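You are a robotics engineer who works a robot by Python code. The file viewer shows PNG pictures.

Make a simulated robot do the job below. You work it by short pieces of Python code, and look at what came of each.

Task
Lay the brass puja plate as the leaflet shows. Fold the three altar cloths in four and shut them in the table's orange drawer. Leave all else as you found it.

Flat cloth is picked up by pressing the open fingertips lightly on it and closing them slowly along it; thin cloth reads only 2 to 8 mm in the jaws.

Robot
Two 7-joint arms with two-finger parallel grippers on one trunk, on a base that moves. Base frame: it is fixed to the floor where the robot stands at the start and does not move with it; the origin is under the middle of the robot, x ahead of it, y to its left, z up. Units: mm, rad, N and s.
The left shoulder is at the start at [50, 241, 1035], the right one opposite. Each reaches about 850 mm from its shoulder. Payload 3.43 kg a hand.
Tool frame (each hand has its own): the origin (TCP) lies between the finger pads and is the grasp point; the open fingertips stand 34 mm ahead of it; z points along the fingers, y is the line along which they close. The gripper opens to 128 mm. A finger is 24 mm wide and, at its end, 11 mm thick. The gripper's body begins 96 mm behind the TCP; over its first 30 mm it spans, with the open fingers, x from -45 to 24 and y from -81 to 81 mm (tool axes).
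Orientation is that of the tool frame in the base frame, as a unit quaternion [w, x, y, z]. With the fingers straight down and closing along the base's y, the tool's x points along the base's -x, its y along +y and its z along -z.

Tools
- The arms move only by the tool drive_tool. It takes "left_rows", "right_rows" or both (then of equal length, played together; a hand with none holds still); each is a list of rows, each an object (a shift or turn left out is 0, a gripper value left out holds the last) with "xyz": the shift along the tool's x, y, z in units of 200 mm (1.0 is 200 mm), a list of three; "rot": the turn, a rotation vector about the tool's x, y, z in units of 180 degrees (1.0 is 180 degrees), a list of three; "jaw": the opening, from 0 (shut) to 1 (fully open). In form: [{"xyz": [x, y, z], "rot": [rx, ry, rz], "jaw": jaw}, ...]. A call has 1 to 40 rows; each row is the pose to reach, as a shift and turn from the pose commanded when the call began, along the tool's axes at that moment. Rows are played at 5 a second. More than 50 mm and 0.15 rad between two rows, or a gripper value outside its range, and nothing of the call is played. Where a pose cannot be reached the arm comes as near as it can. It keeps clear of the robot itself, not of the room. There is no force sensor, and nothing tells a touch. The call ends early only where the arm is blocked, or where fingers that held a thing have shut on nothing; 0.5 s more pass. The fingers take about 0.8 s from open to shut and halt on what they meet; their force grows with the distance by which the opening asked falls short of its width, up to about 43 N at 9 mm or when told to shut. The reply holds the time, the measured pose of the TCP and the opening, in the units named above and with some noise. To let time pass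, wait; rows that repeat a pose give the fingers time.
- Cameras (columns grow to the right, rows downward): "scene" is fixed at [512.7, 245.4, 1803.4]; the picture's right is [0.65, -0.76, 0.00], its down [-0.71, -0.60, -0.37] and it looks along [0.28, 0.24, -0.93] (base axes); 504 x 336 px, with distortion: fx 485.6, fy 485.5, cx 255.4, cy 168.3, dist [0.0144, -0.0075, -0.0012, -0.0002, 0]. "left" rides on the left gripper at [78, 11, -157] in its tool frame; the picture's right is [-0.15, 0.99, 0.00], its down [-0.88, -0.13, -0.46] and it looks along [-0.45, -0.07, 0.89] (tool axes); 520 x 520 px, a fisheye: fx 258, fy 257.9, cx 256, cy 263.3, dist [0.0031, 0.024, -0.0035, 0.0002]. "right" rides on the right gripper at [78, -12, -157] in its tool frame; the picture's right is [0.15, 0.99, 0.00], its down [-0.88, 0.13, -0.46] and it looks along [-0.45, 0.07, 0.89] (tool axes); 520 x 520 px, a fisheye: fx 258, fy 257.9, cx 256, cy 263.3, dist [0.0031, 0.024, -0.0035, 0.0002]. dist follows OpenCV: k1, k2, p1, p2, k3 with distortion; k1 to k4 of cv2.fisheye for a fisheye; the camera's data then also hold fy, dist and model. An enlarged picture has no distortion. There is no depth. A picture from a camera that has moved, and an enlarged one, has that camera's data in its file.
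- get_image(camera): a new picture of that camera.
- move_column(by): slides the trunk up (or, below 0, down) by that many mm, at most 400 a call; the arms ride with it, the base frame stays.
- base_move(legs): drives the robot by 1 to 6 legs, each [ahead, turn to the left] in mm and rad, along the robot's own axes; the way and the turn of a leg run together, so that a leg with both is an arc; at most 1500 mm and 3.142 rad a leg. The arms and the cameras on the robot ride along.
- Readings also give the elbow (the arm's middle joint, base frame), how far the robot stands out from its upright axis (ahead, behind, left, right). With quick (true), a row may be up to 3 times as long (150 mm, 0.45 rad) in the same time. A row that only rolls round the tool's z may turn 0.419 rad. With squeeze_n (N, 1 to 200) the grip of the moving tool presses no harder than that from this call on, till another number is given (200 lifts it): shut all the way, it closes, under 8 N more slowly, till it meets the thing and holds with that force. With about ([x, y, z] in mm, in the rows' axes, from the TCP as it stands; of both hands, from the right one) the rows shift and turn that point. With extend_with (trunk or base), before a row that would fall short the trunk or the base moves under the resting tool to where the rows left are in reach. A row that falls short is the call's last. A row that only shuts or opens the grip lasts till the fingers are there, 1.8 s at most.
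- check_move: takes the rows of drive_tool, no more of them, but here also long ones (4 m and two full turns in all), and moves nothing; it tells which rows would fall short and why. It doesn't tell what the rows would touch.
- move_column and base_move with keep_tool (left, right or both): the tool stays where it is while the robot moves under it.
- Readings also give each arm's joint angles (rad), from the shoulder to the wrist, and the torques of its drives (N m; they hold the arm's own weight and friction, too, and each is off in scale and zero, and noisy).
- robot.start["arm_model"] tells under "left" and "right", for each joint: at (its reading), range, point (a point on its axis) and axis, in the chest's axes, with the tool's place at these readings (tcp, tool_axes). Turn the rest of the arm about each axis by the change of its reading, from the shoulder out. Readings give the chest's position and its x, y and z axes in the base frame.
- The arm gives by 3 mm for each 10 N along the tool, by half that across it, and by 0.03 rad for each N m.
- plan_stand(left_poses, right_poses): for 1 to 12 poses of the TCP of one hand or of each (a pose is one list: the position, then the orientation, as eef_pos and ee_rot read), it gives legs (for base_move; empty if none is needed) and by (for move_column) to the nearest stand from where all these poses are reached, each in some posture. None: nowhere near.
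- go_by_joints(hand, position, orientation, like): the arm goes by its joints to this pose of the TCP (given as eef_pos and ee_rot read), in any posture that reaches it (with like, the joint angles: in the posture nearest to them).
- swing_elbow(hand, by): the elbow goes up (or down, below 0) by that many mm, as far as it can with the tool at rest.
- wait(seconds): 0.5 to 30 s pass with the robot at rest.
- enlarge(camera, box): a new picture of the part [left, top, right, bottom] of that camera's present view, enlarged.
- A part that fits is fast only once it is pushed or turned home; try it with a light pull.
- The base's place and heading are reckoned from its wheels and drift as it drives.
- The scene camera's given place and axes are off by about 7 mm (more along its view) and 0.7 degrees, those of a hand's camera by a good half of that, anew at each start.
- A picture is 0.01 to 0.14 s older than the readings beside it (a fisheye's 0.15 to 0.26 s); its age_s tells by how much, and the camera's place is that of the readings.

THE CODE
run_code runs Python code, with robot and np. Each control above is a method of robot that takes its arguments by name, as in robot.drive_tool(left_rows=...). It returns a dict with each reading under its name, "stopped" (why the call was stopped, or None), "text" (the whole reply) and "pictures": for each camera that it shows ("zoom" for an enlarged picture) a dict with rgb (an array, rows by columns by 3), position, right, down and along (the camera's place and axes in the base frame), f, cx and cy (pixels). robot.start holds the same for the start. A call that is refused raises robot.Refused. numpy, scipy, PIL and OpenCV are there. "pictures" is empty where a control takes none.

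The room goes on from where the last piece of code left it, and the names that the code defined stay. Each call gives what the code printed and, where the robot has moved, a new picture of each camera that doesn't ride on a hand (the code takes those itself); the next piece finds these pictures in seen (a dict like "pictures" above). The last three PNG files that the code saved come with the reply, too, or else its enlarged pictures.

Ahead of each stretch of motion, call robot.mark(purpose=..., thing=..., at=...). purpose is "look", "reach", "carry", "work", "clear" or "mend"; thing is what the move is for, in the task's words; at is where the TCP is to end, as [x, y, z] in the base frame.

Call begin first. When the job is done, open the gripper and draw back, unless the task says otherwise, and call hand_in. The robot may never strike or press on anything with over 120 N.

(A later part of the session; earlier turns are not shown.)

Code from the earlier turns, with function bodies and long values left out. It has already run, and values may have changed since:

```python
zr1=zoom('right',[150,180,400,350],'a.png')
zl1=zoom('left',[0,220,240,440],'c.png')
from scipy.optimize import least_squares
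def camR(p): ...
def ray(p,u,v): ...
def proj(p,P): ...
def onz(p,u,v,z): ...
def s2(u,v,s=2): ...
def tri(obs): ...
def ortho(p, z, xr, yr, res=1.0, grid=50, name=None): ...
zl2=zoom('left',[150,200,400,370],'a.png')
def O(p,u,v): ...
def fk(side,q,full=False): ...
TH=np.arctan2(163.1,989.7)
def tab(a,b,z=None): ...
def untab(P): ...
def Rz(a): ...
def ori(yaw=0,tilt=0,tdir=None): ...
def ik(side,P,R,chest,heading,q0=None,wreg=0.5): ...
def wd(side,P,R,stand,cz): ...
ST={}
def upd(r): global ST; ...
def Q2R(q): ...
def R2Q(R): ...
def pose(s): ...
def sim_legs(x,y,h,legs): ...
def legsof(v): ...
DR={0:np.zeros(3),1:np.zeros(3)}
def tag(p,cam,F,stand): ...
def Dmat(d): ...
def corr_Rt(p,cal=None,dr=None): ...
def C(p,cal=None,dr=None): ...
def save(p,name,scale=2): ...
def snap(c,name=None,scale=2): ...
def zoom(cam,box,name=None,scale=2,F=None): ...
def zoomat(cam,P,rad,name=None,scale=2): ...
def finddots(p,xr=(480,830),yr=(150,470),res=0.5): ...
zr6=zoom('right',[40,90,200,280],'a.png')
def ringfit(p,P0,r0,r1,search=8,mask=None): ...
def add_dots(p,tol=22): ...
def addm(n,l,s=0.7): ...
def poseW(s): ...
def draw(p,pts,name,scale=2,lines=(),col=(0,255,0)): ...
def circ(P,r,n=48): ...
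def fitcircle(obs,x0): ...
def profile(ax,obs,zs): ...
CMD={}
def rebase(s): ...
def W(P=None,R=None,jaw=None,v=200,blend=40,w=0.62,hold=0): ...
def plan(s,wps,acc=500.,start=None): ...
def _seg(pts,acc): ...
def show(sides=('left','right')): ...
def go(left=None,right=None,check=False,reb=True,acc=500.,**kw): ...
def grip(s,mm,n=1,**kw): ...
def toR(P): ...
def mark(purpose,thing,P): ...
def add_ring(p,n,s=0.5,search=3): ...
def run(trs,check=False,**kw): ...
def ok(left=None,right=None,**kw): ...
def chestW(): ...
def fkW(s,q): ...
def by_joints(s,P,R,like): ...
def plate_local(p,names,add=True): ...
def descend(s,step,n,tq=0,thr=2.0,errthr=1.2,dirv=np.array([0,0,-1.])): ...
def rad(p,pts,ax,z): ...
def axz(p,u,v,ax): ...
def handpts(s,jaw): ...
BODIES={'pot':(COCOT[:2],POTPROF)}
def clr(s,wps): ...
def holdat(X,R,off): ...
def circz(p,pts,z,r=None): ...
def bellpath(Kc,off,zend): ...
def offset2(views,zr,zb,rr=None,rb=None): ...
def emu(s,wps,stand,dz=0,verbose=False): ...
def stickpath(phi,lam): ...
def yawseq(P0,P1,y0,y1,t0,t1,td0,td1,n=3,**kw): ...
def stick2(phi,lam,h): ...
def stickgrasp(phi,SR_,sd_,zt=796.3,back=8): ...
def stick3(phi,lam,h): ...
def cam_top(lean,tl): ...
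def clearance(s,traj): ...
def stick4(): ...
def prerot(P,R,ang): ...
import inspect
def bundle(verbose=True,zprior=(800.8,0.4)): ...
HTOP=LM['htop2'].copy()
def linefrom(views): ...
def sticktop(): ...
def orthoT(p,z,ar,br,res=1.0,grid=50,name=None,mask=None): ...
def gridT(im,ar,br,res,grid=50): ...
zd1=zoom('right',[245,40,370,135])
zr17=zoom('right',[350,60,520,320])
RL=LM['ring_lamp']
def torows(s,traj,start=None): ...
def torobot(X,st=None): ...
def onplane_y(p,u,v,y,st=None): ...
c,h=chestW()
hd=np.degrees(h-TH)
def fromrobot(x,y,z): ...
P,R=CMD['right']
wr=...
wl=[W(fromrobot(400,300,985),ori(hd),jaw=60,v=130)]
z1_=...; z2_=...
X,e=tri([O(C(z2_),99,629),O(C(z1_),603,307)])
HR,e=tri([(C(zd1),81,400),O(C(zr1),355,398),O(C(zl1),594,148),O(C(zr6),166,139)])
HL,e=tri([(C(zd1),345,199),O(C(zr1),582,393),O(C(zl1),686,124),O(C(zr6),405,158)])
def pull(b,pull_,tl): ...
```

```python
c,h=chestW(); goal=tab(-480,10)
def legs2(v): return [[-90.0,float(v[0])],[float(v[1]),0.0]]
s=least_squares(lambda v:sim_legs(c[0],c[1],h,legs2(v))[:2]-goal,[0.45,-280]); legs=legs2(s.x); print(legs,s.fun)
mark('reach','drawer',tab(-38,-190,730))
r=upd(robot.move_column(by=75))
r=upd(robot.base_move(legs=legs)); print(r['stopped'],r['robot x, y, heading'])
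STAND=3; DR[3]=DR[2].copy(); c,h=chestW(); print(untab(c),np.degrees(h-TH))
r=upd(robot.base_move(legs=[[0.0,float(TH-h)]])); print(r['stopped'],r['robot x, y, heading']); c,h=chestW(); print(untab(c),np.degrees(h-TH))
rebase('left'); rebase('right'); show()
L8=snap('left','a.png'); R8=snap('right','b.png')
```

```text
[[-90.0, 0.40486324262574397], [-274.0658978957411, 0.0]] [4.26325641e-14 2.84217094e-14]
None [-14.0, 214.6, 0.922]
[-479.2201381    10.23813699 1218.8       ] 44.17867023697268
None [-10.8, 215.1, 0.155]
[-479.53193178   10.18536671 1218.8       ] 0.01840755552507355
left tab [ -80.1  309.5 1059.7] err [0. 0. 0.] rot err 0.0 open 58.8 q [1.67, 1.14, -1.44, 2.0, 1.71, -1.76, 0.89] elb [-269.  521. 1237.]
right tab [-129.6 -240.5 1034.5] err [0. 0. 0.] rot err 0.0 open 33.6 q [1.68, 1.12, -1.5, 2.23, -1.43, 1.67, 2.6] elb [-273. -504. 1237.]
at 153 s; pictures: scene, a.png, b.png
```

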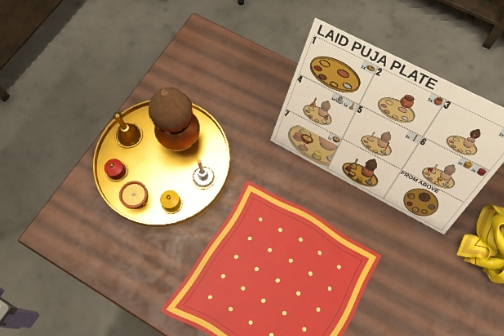

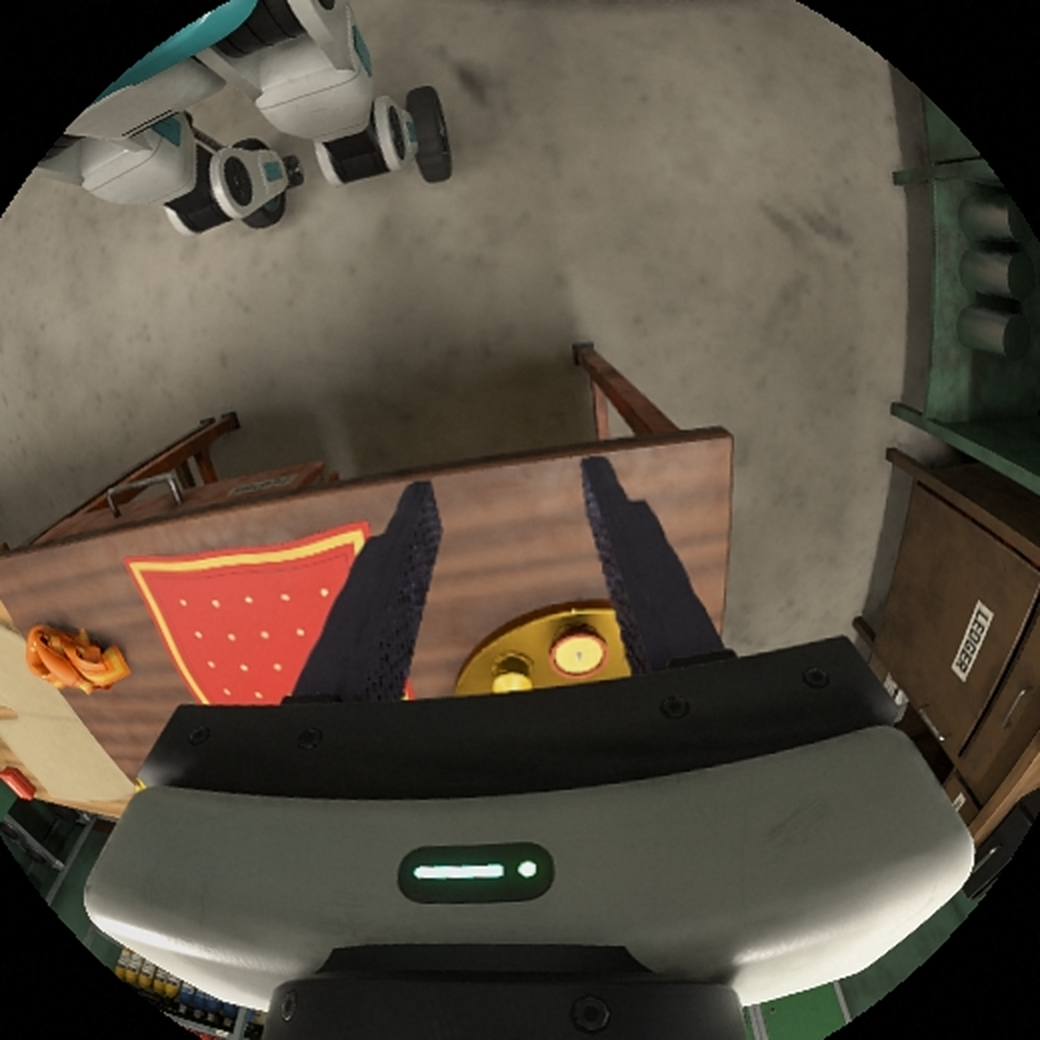

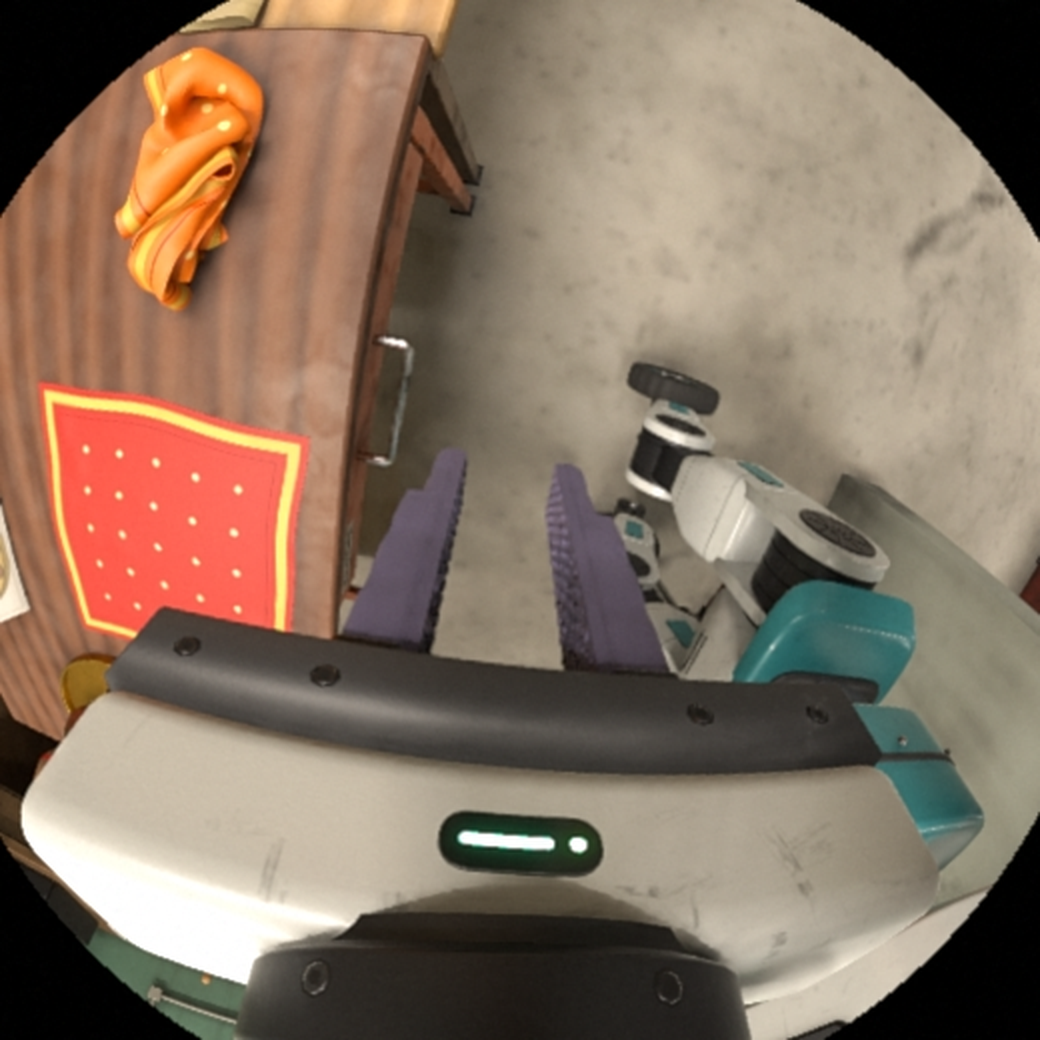

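```python
zr18=zoom('right',[15,185,160,330]); zl22=zoom('left',[55,240,205,360])
print(add_dots(zr18),add_dots(zl22)); bundle()
zd2=zoom('right',[155,150,250,250],'a.png'); zo2=zoom('right',[35,15,175,160],'b.png'); zl23=zoom('left',[0,280,100,380],'c.png')
c,h=chestW(); print(untab(c),np.degrees(h-TH))
print('thigh',[onplane_y(R8,*s2(u,v),-120) for u,v in[(630,465),(672,500),(690,545),(725,570)]])
```

```text
22 14
scene [-0.7  0.8 -1.2 -9.6  2.6  5.7]
left [ 0.9 -4.8 -2.8 -3.5 -1.4  1.5]
right [ 2.4 -0.4 -2.1 -2.1 -2.3 -3.1]
drift {0: [0.0, 0.0, 0.0], 1: [-10.7, 3.3, 2.3], 2: [-9.9, 4.1, 9.4], 3: [-7.4, 0.6, 4.2]} zdot 800.3 zring 804.3 rms 0.39
[-478.15882505    8.77158185 1218.8       ] -0.2710940783678504
thigh [array([ 142., -120.,  499.]), array([ 105., -120.,  602.]), array([ 121., -120.,  728.]), array([  92., -120.,  769.])]
at 153 s; pictures: a.png, b.png, c.png
```

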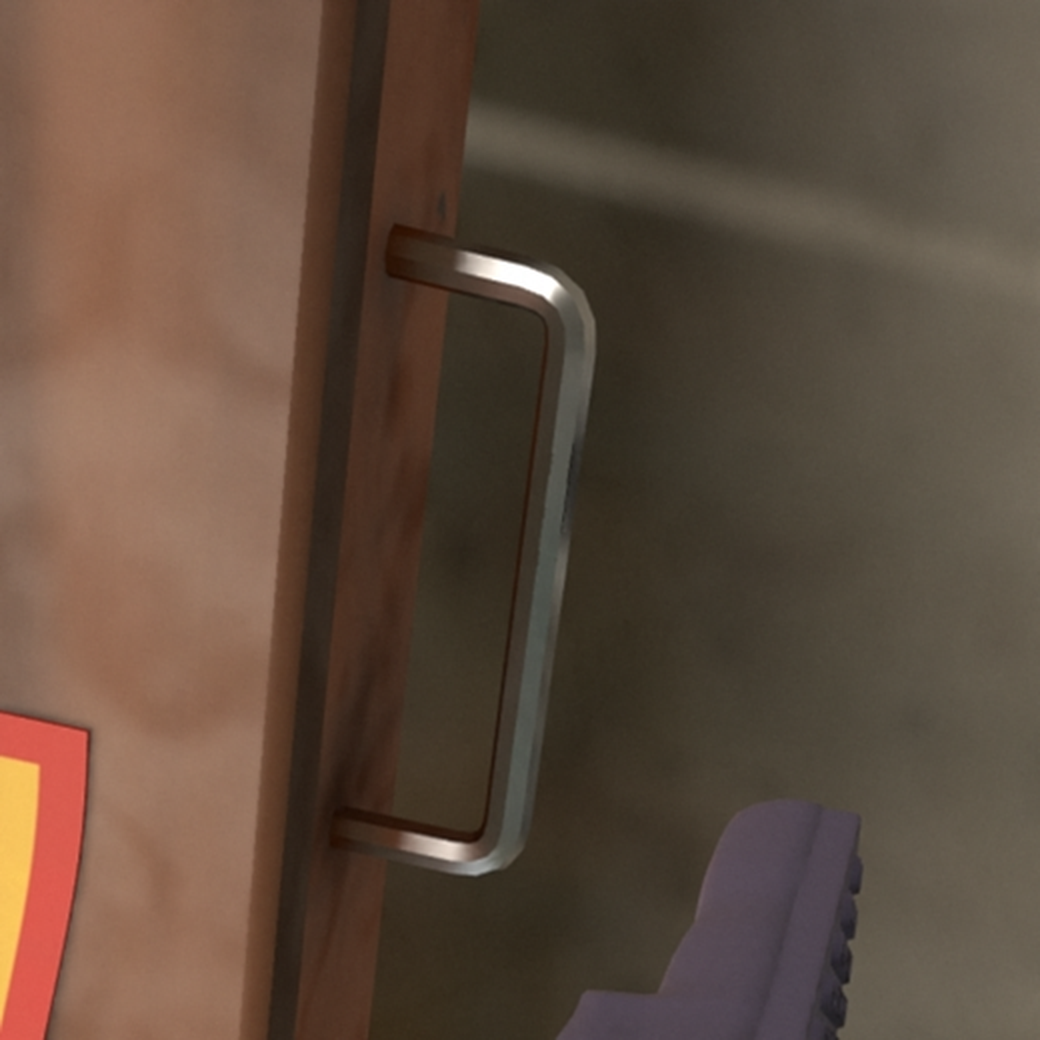

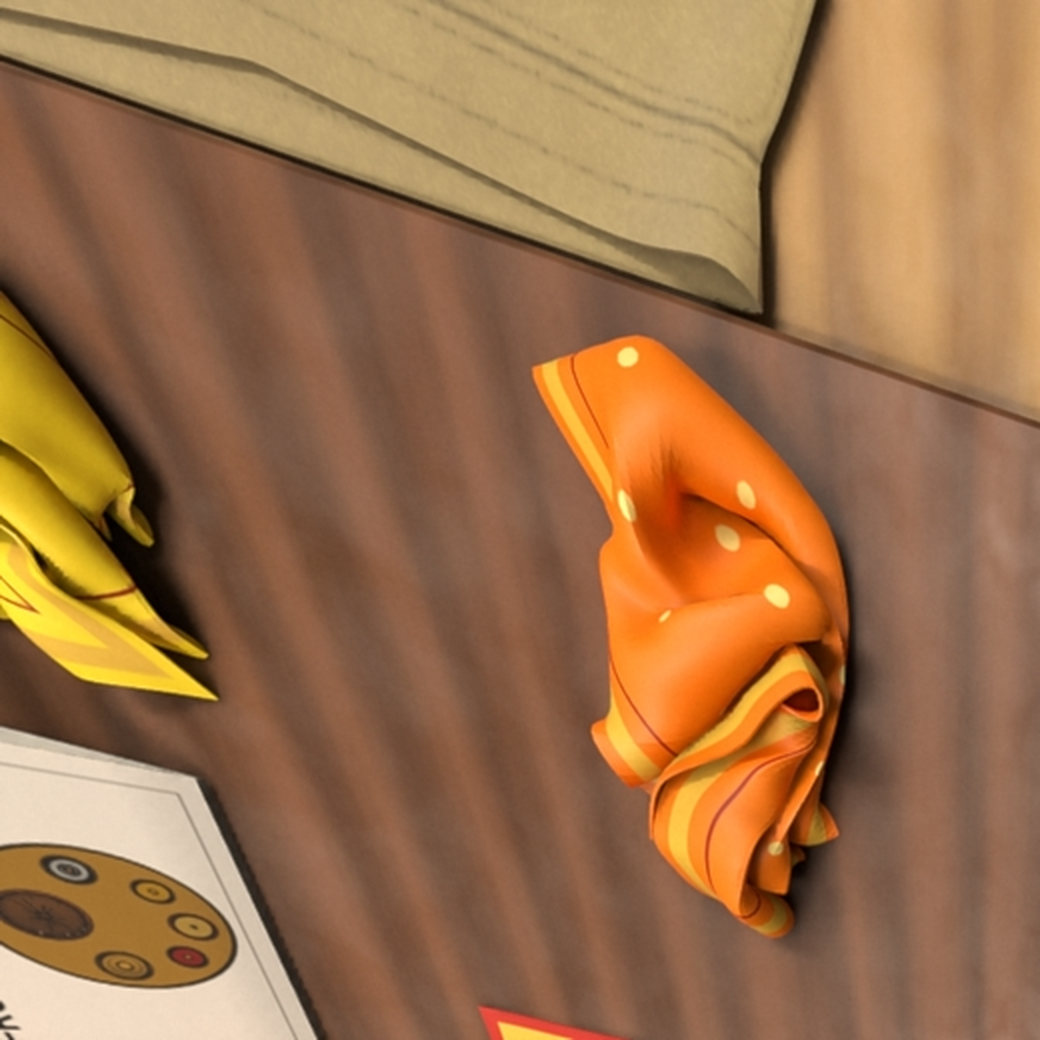

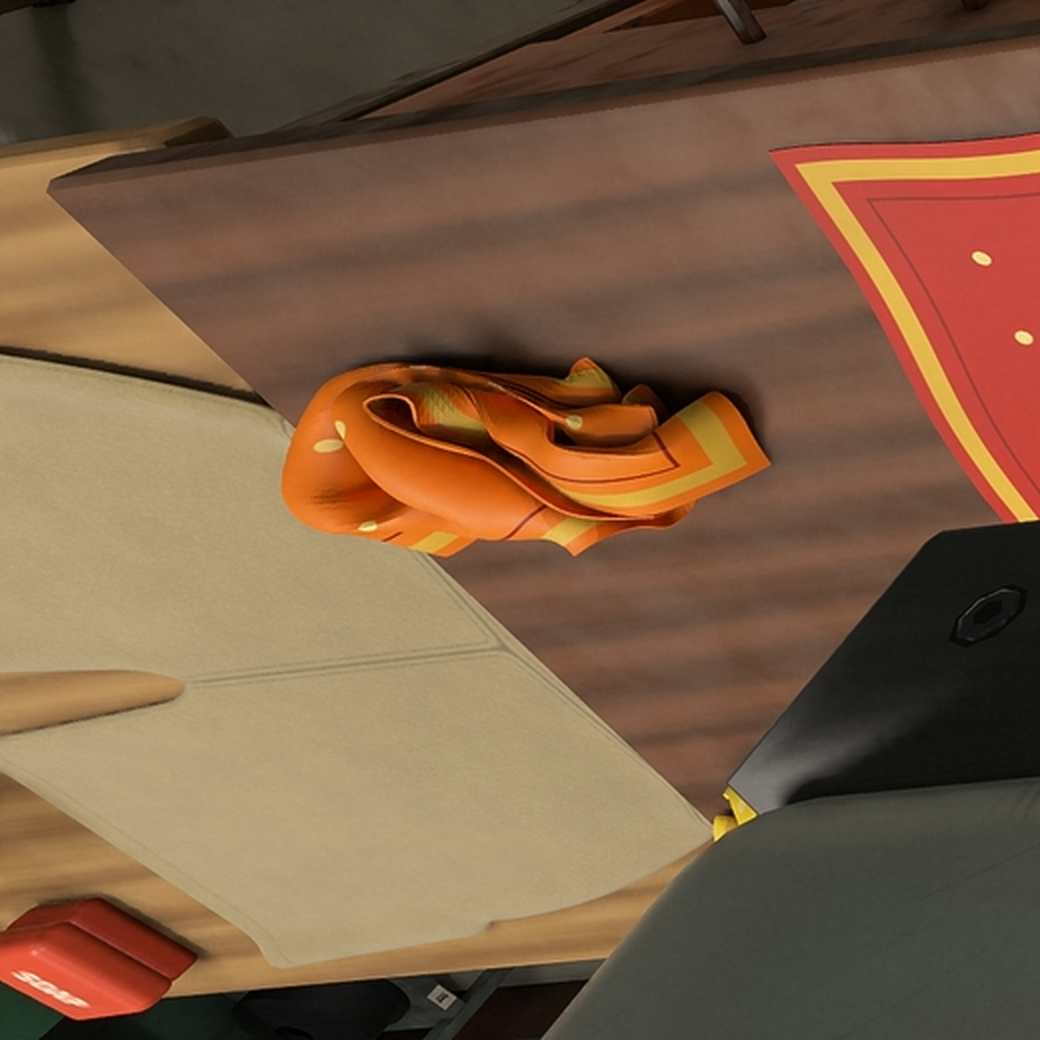

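```python
HR,e=tri([(C(zd1),81,400),O(C(zr1),355,398),O(C(zl1),594,148),O(C(zd2),567,295)]); print(untab(HR),e)
HL,e=tri([(C(zd1),345,199),O(C(zr1),582,393),O(C(zl1),686,124),O(C(zd2),497,848)]); print(untab(HL),e)
print('bar line',[untab(onz(C(zd2),*s2(u,v),711)).round(1) for u,v in[(570,350),(511,800)]],'feet',[untab(onz(C(zd2),*s2(u,v),711)).round(1) for u,v in[(395,250),(340,827)]])
zt1=zoom('right',[300,190,460,350],'a.png'); zt2=zoom('left',[15,0,195,130],'b.png')
```

```text
[ -30.42129852 -239.32602312  706.13525144] [1.7, 0.4, 0.3, 1.5]
[ -30.24046884 -122.78131125  707.839048  ] [1.1, 1.3, 3.4, 1.7]
bar line [array([ -33.3, -231.7,  711. ]), array([ -33.7, -136.9,  711. ])] feet [array([   2.1, -242.1,  711. ]), array([   1.5, -122.2,  711. ])]
at 153 s; pictures: a.png, b.png
```

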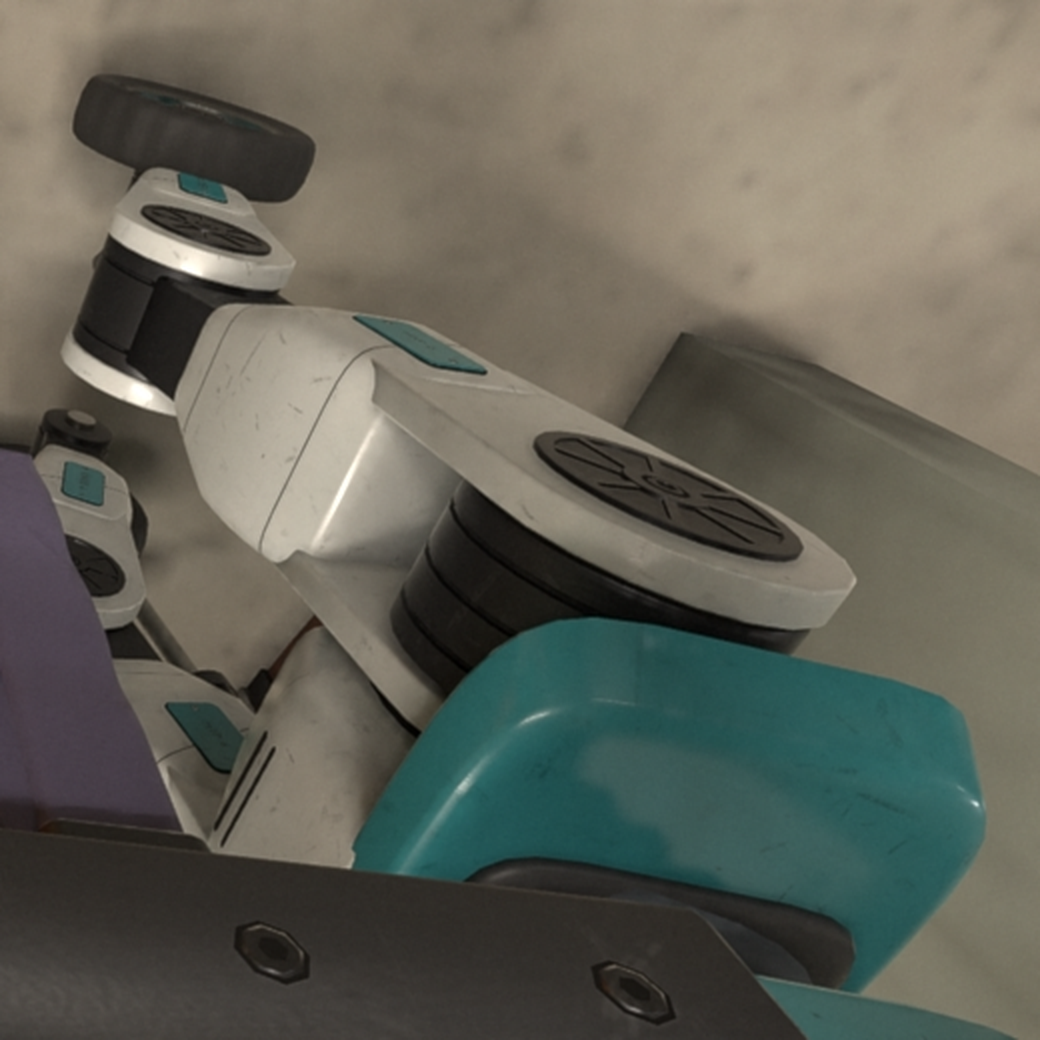

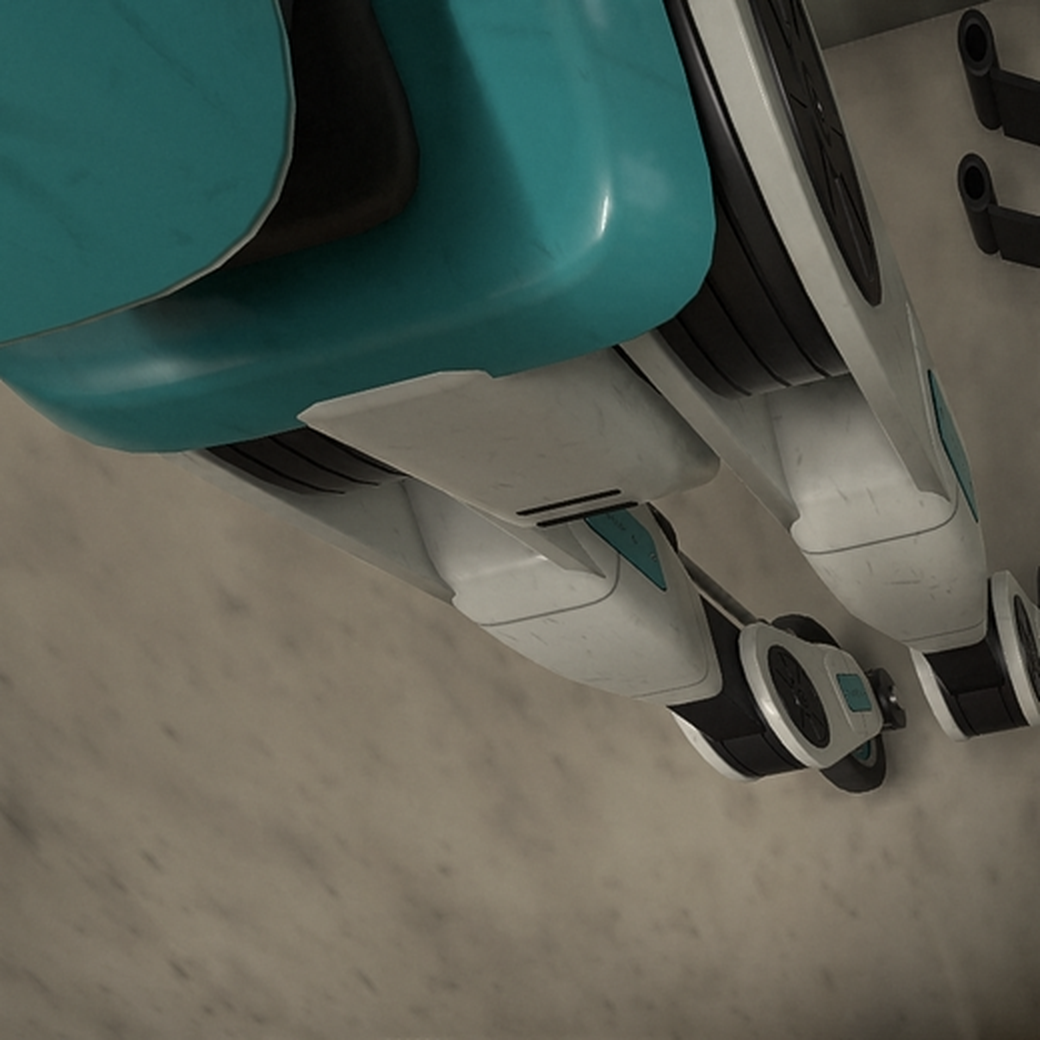

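```python
for n,a,b in[('outer plate tip',(372,400),(452,597)),('inner plate tip',(283,565),(600,575)),('vent end R',(268,734),(520,514)),('vent end R2',(275,749),(539,524)),('thigh low seam',(205,365),(672,691)),('thigh seam',(300,455),(545,615))]:
    X,e=tri([O(C(zt1),*a),O(C(zt2),*b)]); print(n,torobot(X).round(),e)
BAR=tab(-33,-185,709.5); o=np.array([0,0,24.])
Rd=ori(90,20,0); ax=Rd[:,2]
wr=[W(holdat(BAR,Rd,o)-150*ax,Rd,jaw=26,blend=40),W(holdat(BAR,Rd,o)-45*ax,Rd,v=140)]
w2=[W(holdat(BAR,Rd,o),Rd,blend=0),W(holdat(tab(-33-225,-185,709.5),Rd,o),Rd,blend=0),W(holdat(tab(-33-225,-185,709.5),Rd,o)-45*ax,Rd),W(tab(-200,-185,850),ori(100,10,0)),W(tab(-30,-170,950),ori(170))]
ok(right=wr+w2)
# finger outline against table edge and drawer front
Pg=holdat(BAR,Rd,o)
for zt,th in[(34,11),(10,13),(-20,17),(-60,19),(-90,19)]: print(zt,[untab(Pg+Rd@[0,sg*(13+th),zt]).round() for sg in(1,-1)])
print('body',[untab(Pg+Rd@[0,sg*81,-96]).round() for sg in(1,-1)])
```

```text
outer plate tip [  51. -174.  676.] [0.7, 0.7]
inner plate tip [ 48. -73. 663.] [2.5, 2.5]
vent end R [ 70. -33. 760.] [2.0, 2.0]
vent end R2 [ 70. -27. 760.] [3.1, 3.1]
thigh low seam [  77. -133.  550.] [0.0, 0.0]
thigh seam [  60. -131.  656.] [0.7, 0.7]
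34 rows; right hand would fall short: row 16, 17, 18, 19, 20, 21, 22 (row 16: joint 5, 7 at its end (1 is at the shoulder); short by 25.0 mm and 0.017 rad; another posture of the arm reaches the last pose; with extend_with the robot looks for a place from which the rows are in reach)
34 [array([ -52., -185.,  692.]), array([  -7., -185.,  708.])]
10 [array([ -62., -185.,  714.]), array([ -13., -185.,  732.])]
-20 [array([ -76., -185.,  741.]), array([ -20., -185.,  761.])]
-60 [array([ -92., -185.,  777.]), array([ -32., -185.,  799.])]
-90 [array([-102., -185.,  806.]), array([ -42., -185.,  828.])]
body [array([-150., -185.,  795.]), array([   2., -185.,  850.])]
at 153 s; pictures: scene
```

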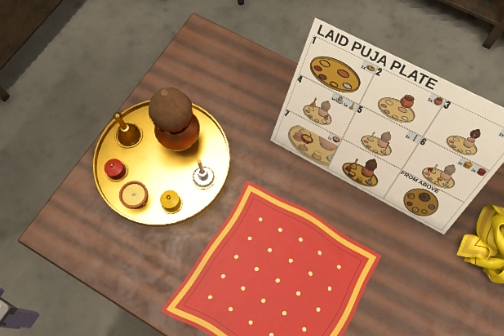

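```python
for yw in(90,-90):
    for tl in(10,15,20):
        for b_ in(-160,-205):
            Rd=ori(yw,tl,0); ax=Rd[:,2]; BAR=tab(-33,b_,709.5)
            pre=[W(tab(-110,-220,950),ori(180,5,0))] if yw==-90 else []
            wr=pre+[W(holdat(BAR,Rd,o)-150*ax,Rd,jaw=26,blend=40),W(holdat(BAR,Rd,o)-45*ax,Rd,v=140)]
            E=holdat(tab(-33-225,b_,709.5),Rd,o)
            w2=[W(holdat(BAR,Rd,o),Rd,blend=0),W(E,Rd,blend=0),W(E-40*ax,Rd),W(tab(-220,b_,850),ori(yw,5,0)),W(tab(-30,-170,950),ori(170))]
            print(yw,tl,b_,emu('right',wr+w2,(*untab(c)[:2],np.degrees(h-TH))))
```

```text
90 10 -160 35/35 every row is in reach
90 10 -205 35/35 every row is in reach
90 15 -160 35/35 right hand would fall short: row 17, 18, 19, 20, 21 (row 17: joint 5, 7 at its end ; short by 13.0 mm and 0.0 rad; another posture of the arm reaches the last pose)
90 15 -205 35/35 right hand would fall short: row 18, 19, 20 (row 18: joint 5, 7 at its end ; short by 29.0 mm and 0.017 rad; another posture of the arm reaches the last pose)
90 20 -160 35/35 right hand would fall short: row 16, 17, 18, 19, 20, 21 (row 16: joint 5, 7 at its end ; short by 32.0 mm and 0.0 rad; another posture of the arm reaches the last pose)
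90 20 -205 35/35 right hand would fall short: row 16, 17, 18, 19, 20, 21, 22 (row 16: joint 5, 7 at its end ; short by 23.0 mm and 0.017 rad; another posture of the arm reaches the last pose)
-90 10 -160 29/58 every row is in reach
-90 10 -205 29/58 every row is in reach
-90 15 -160 29/58 every row is in reach
-90 15 -205 29/58 right hand would fall short: row 19, 20 (row 19: joint 5 at its end ; short by 22.0 mm and 0.0 rad; another posture of the arm reaches the last pose)
-90 20 -160 29/58 right hand would fall short: row 19, 20 (row 19: joint 3, 5 at its end ; short by 31.0 mm and 0.0 rad; another posture of the arm reaches the last pose)
-90 20 -205 29/58 right hand would fall short: row 18, 19, 20, 21 (row 18: joint 5 at its end ; short by 14.0 mm and 0.0 rad; another posture of the arm reaches the last pose)
at 153 s; pictures: scene
```

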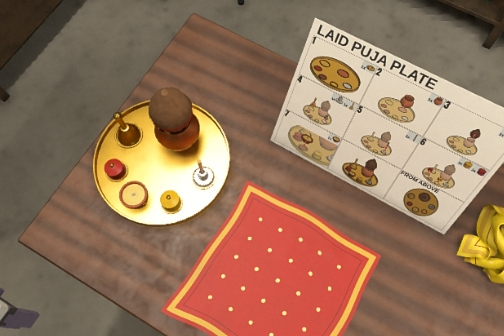

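```python
Rd=ori(90,10,0); ax=Rd[:,2]; BAR=tab(-33,-185,709.5); Pg=holdat(BAR,Rd,o)
mark('reach','drawer',Pg)
go(right=[W(Pg-170*ax,Rd,jaw=25,blend=50),W(Pg-40*ax,Rd,v=140)])
z1_=zoomat('right',BAR,70,'a.png')
```

```text
t 155.3 10 rows
right tab [ -44.7 -186.2  771.9] err [0.4 1.3 0.6] rot err 0.0017 open 26.6 q [1.18, 0.75, -1.79, 1.81, -2.16, 1.12, 2.81] elb [-205. -433. 1125.]
at 155 s; pictures: scene, a.png
```

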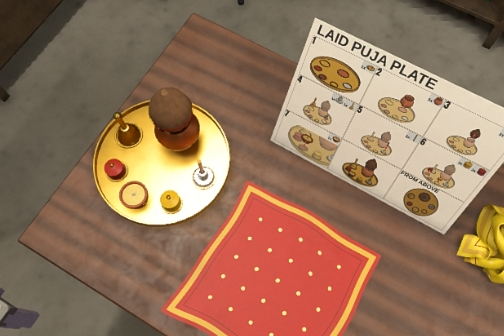

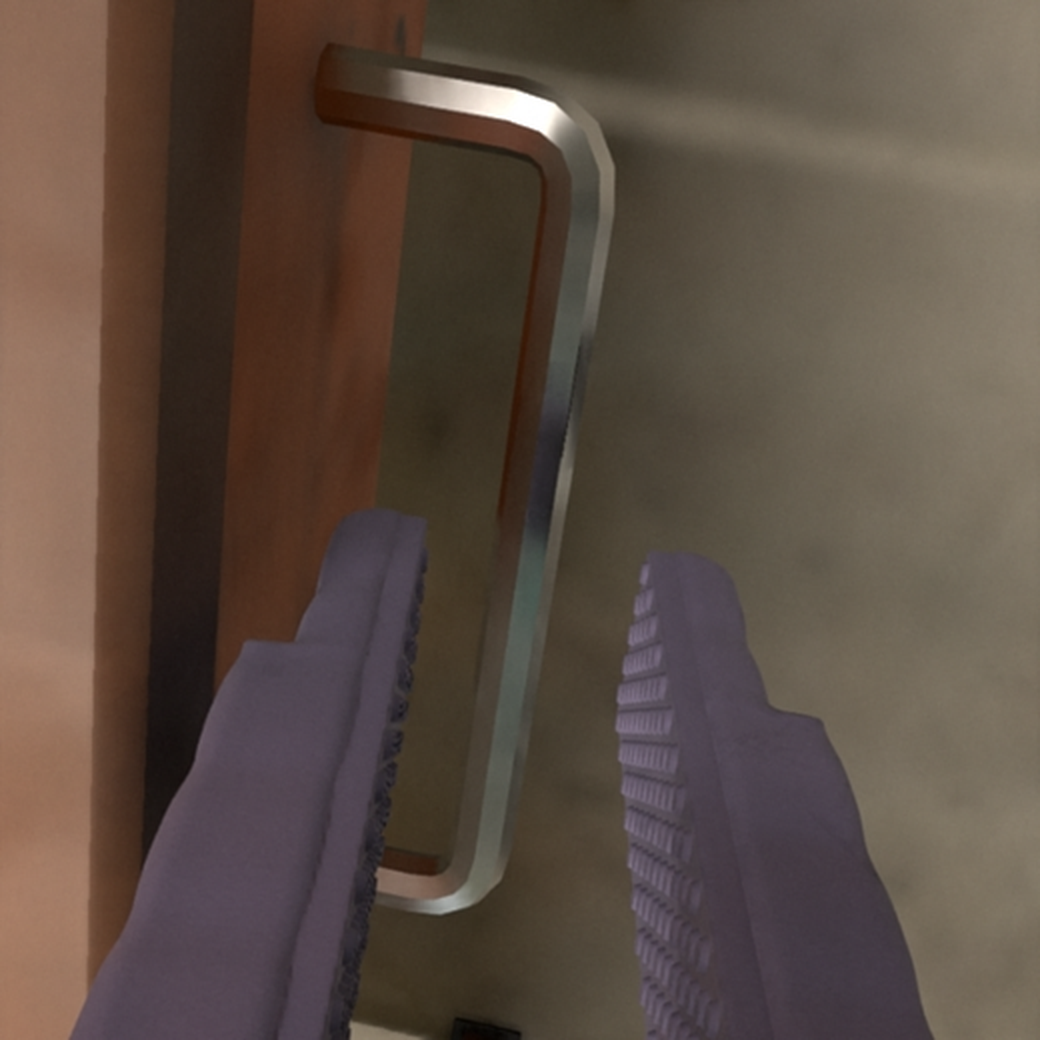

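```python
X,e=tri([O(C(z1_),565,135),O(C(zd2),567,295),O(C(zl1),594,148),(C(zd1),81,400)]); print(untab(X),e)
print([untab(onz(C(z1_),*s2(u,v),709.5)).round(1) for u,v in[(575,220),(489,800)]])
go(right=[W(Pg,Rd,v=90)]); grip('right',0,squeeze_n=35)
print(ST['right_joint torques'])
if 5<ST['right_opening']<14:
    mark('work','drawer',holdat(tab(-33-225,-185,709.5),Rd,o))
    go(right=[W(holdat(tab(-33-170,-185,709.5),Rd,o),Rd,v=110)],reb=False,acc=250); print(ST['right_joint torques'])
    R9=snap('right','a.png'); zl24=zoomat('left',tab(-80,-180,700),300,'b.png')
```

```text
[ -30.30022859 -240.03533092  705.4394993 ] [1.8, 0.7, 0.2, 2.5]
[array([ -33.4, -231.9,  709.5]), array([ -33.8, -142.7,  709.5])]
t 156.3 3 rows
right tab [ -36.9 -185.2  733.1] err [-0.3  0.2  0. ] rot err 0.0031 open 26.6 q [1.11, 0.7, -1.8, 1.68, -2.2, 1.05, 2.79] elb [-203. -419. 1105.]
t 157.2 1 rows
right tab [ -36.1 -185.   733.3] err [-1.1 -0.1 -0.2] rot err 0.0087 open 9.8 q [1.12, 0.7, -1.8, 1.68, -2.2, 1.05, 2.78] elb [-202. -418. 1105.]
[10.59, 0.88, 4.93, 2.96, 0.71, 0.14, 0.38]
t 159.4 9 rows
right tab [-204.7 -184.8  733.4] err [-2.4 -0.6 -0.3] rot err 0.0151 open 9.6 q [0.59, 0.9, -1.54, 2.18, -2.69, 1.33, 2.98] elb [-309. -464. 1047.]
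[4.44, 3.22, 2.17, 5.61, 0.92, -0.2, 0.46]
at 159 s; pictures: scene, a.png, b.png
```

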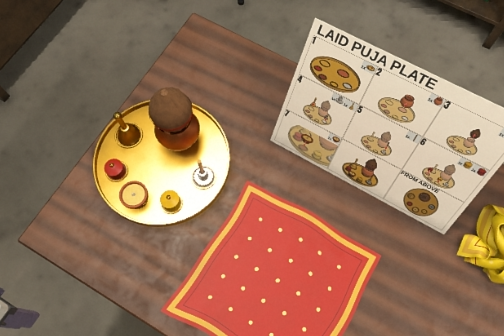

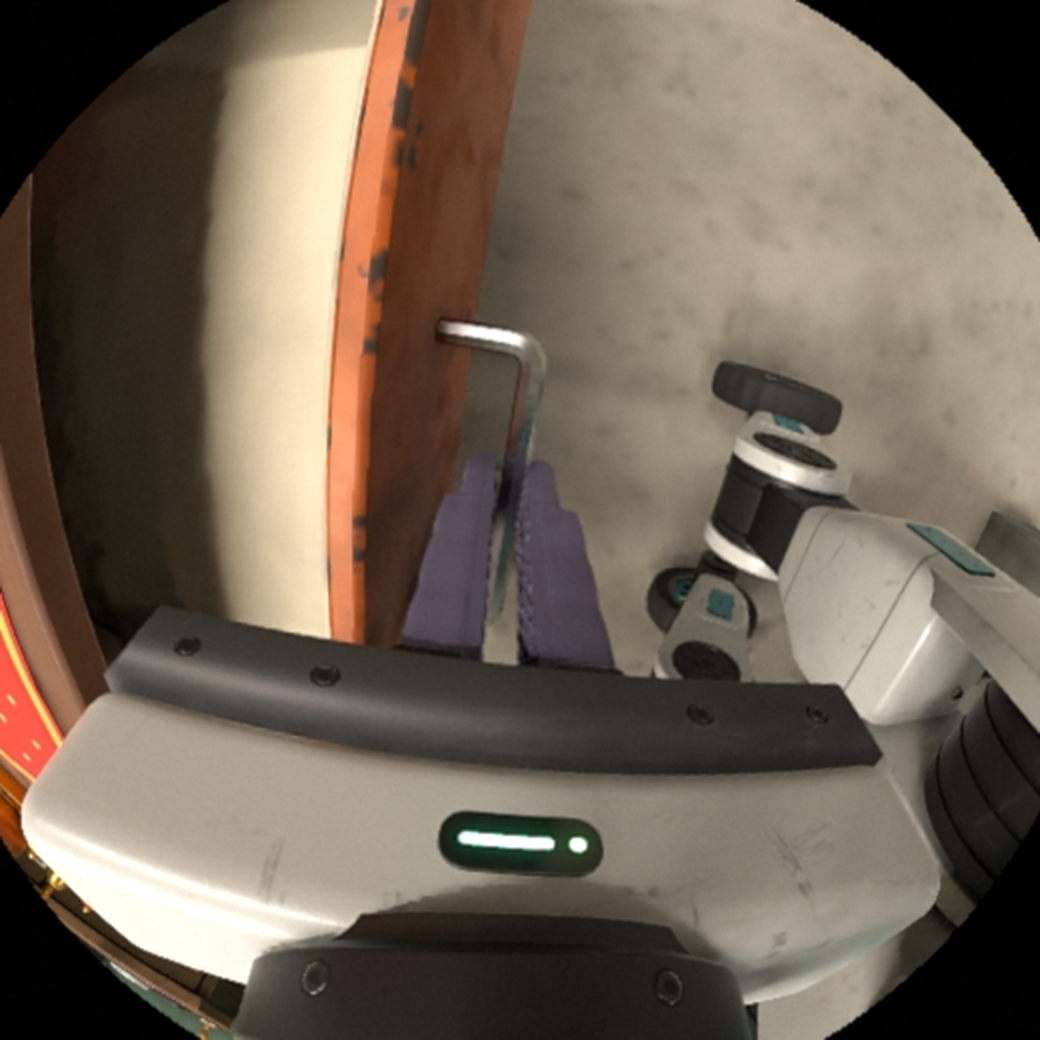

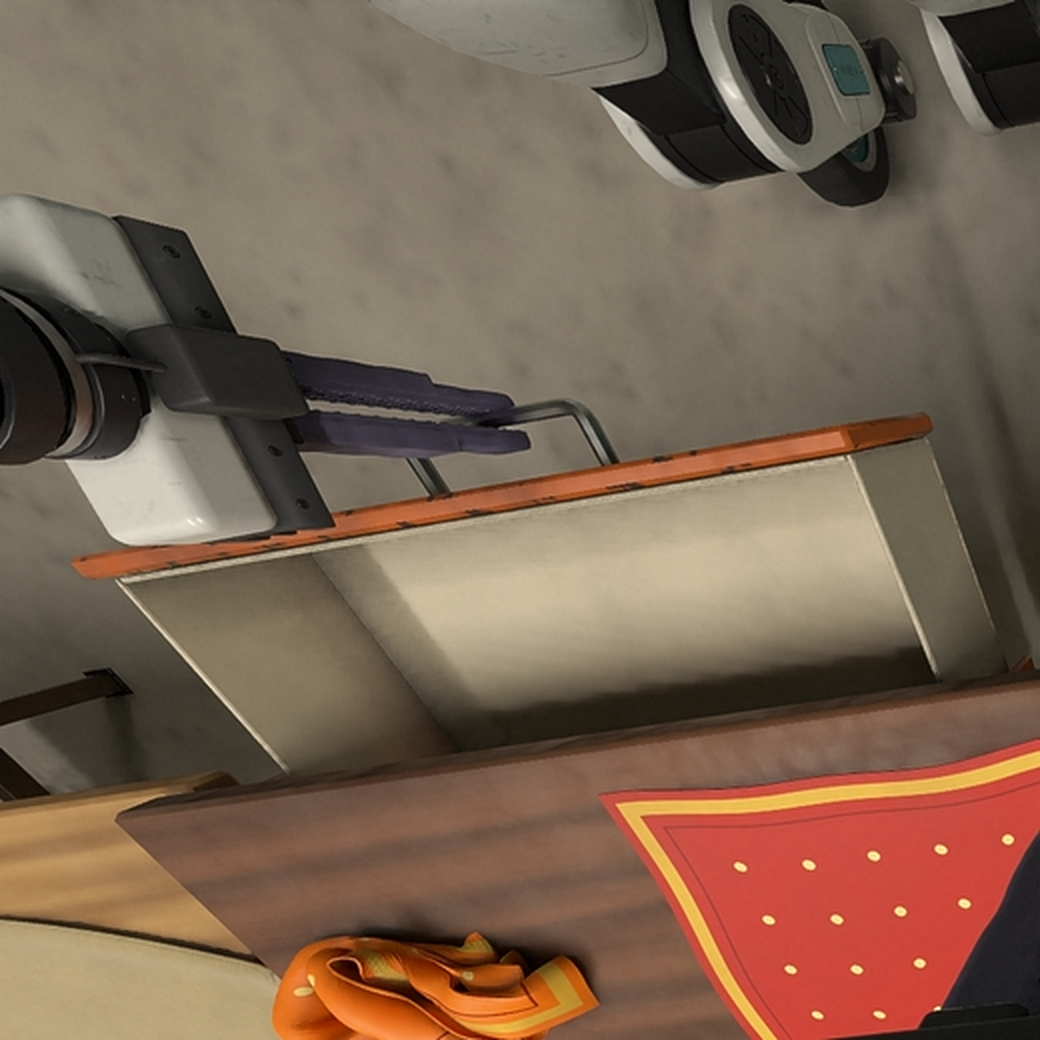

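```python
show()
```

```text
left tab [ -76.8  305.5 1059.6] err [-3.9  3.4  0.1] rot err 0.0054 open 58.8 q [1.67, 1.14, -1.44, 2.0, 1.7, -1.76, 0.89] elb [-269.  521. 1237.]
right tab [-204.7 -184.8  733.4] err [-2.4 -0.6 -0.3] rot err 0.0151 open 9.6 q [0.59, 0.9, -1.54, 2.18, -2.69, 1.33, 2.98] elb [-309. -464. 1047.]
at 159 s; pictures: none, as the robot has not moved
```

```python
pR=snap('right','R10'); pL=snap('left','L25')
import inspect
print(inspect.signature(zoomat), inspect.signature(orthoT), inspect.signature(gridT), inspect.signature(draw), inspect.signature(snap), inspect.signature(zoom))
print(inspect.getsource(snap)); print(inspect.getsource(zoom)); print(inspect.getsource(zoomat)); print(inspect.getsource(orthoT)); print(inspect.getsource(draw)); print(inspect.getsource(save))
```

```text
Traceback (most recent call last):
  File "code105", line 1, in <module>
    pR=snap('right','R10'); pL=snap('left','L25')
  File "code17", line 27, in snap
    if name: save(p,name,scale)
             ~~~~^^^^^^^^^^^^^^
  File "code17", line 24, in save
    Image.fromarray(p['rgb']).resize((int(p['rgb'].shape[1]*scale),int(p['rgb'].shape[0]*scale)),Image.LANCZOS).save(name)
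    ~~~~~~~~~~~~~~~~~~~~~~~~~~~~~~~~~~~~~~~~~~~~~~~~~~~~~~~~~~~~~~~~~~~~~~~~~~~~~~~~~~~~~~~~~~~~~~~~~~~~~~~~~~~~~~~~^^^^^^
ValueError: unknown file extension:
at 159 s; pictures: none, as the robot has not moved
```

```python
pR=snap('right','R10.png'); pL=snap('left','L25.png')
```

```text
at 159 s; pictures: R10.png, L25.png
```

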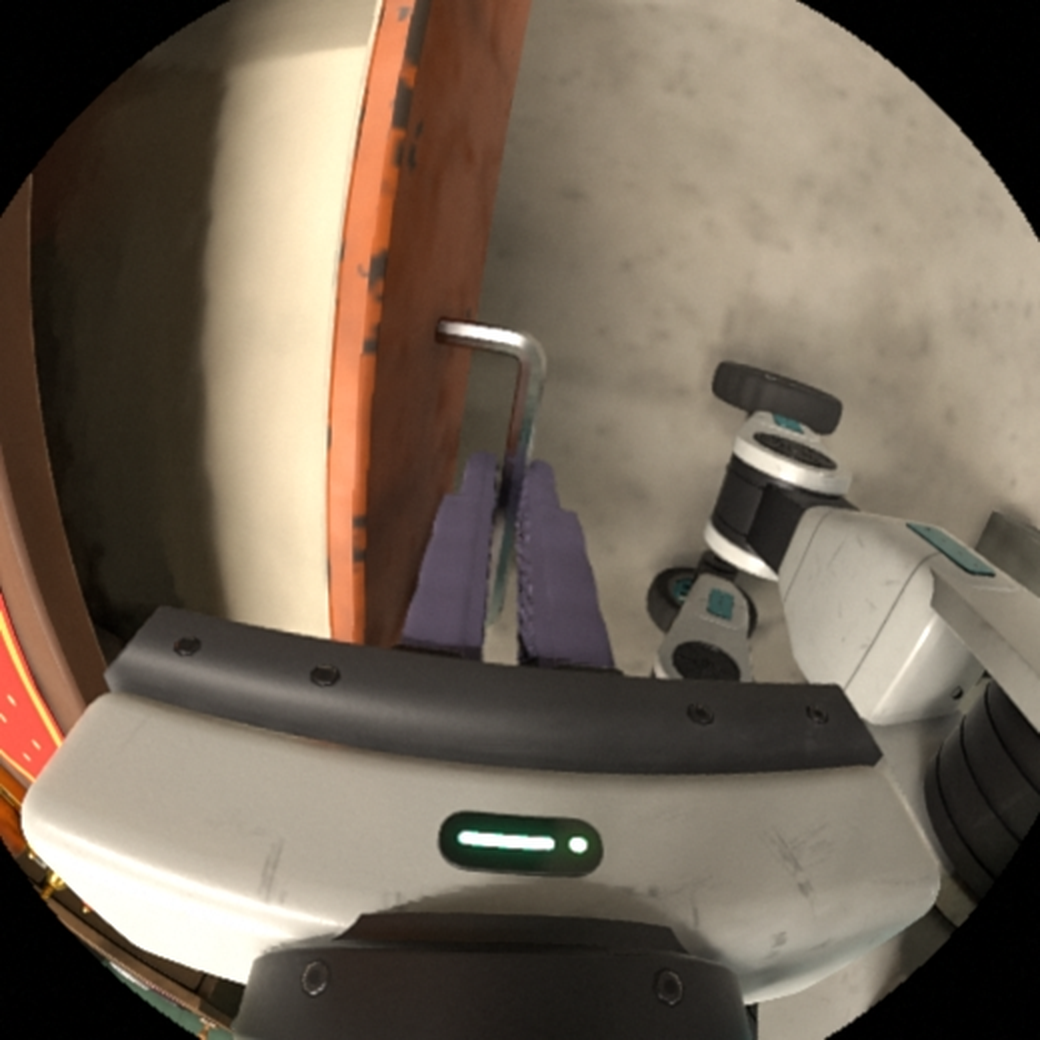

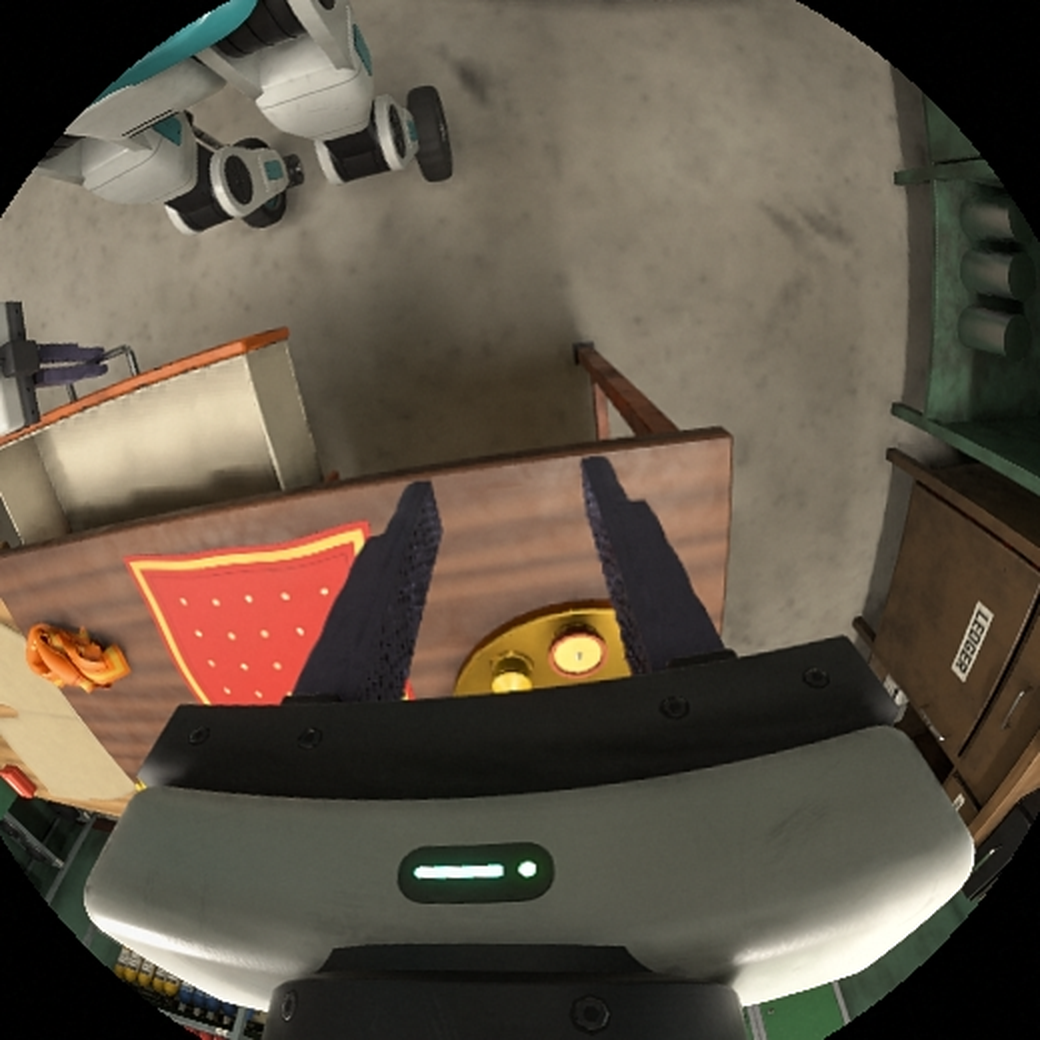

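```python
z1=zoom('left',[0,140,190,290],'zl26.png',2)
print(z1['rgb'].shape)
z2=zoom('right',[0,0,220,200],'zr26.png',2)
```

```text
(520, 520, 3)
at 159 s; pictures: zl26.png, zr26.png
```

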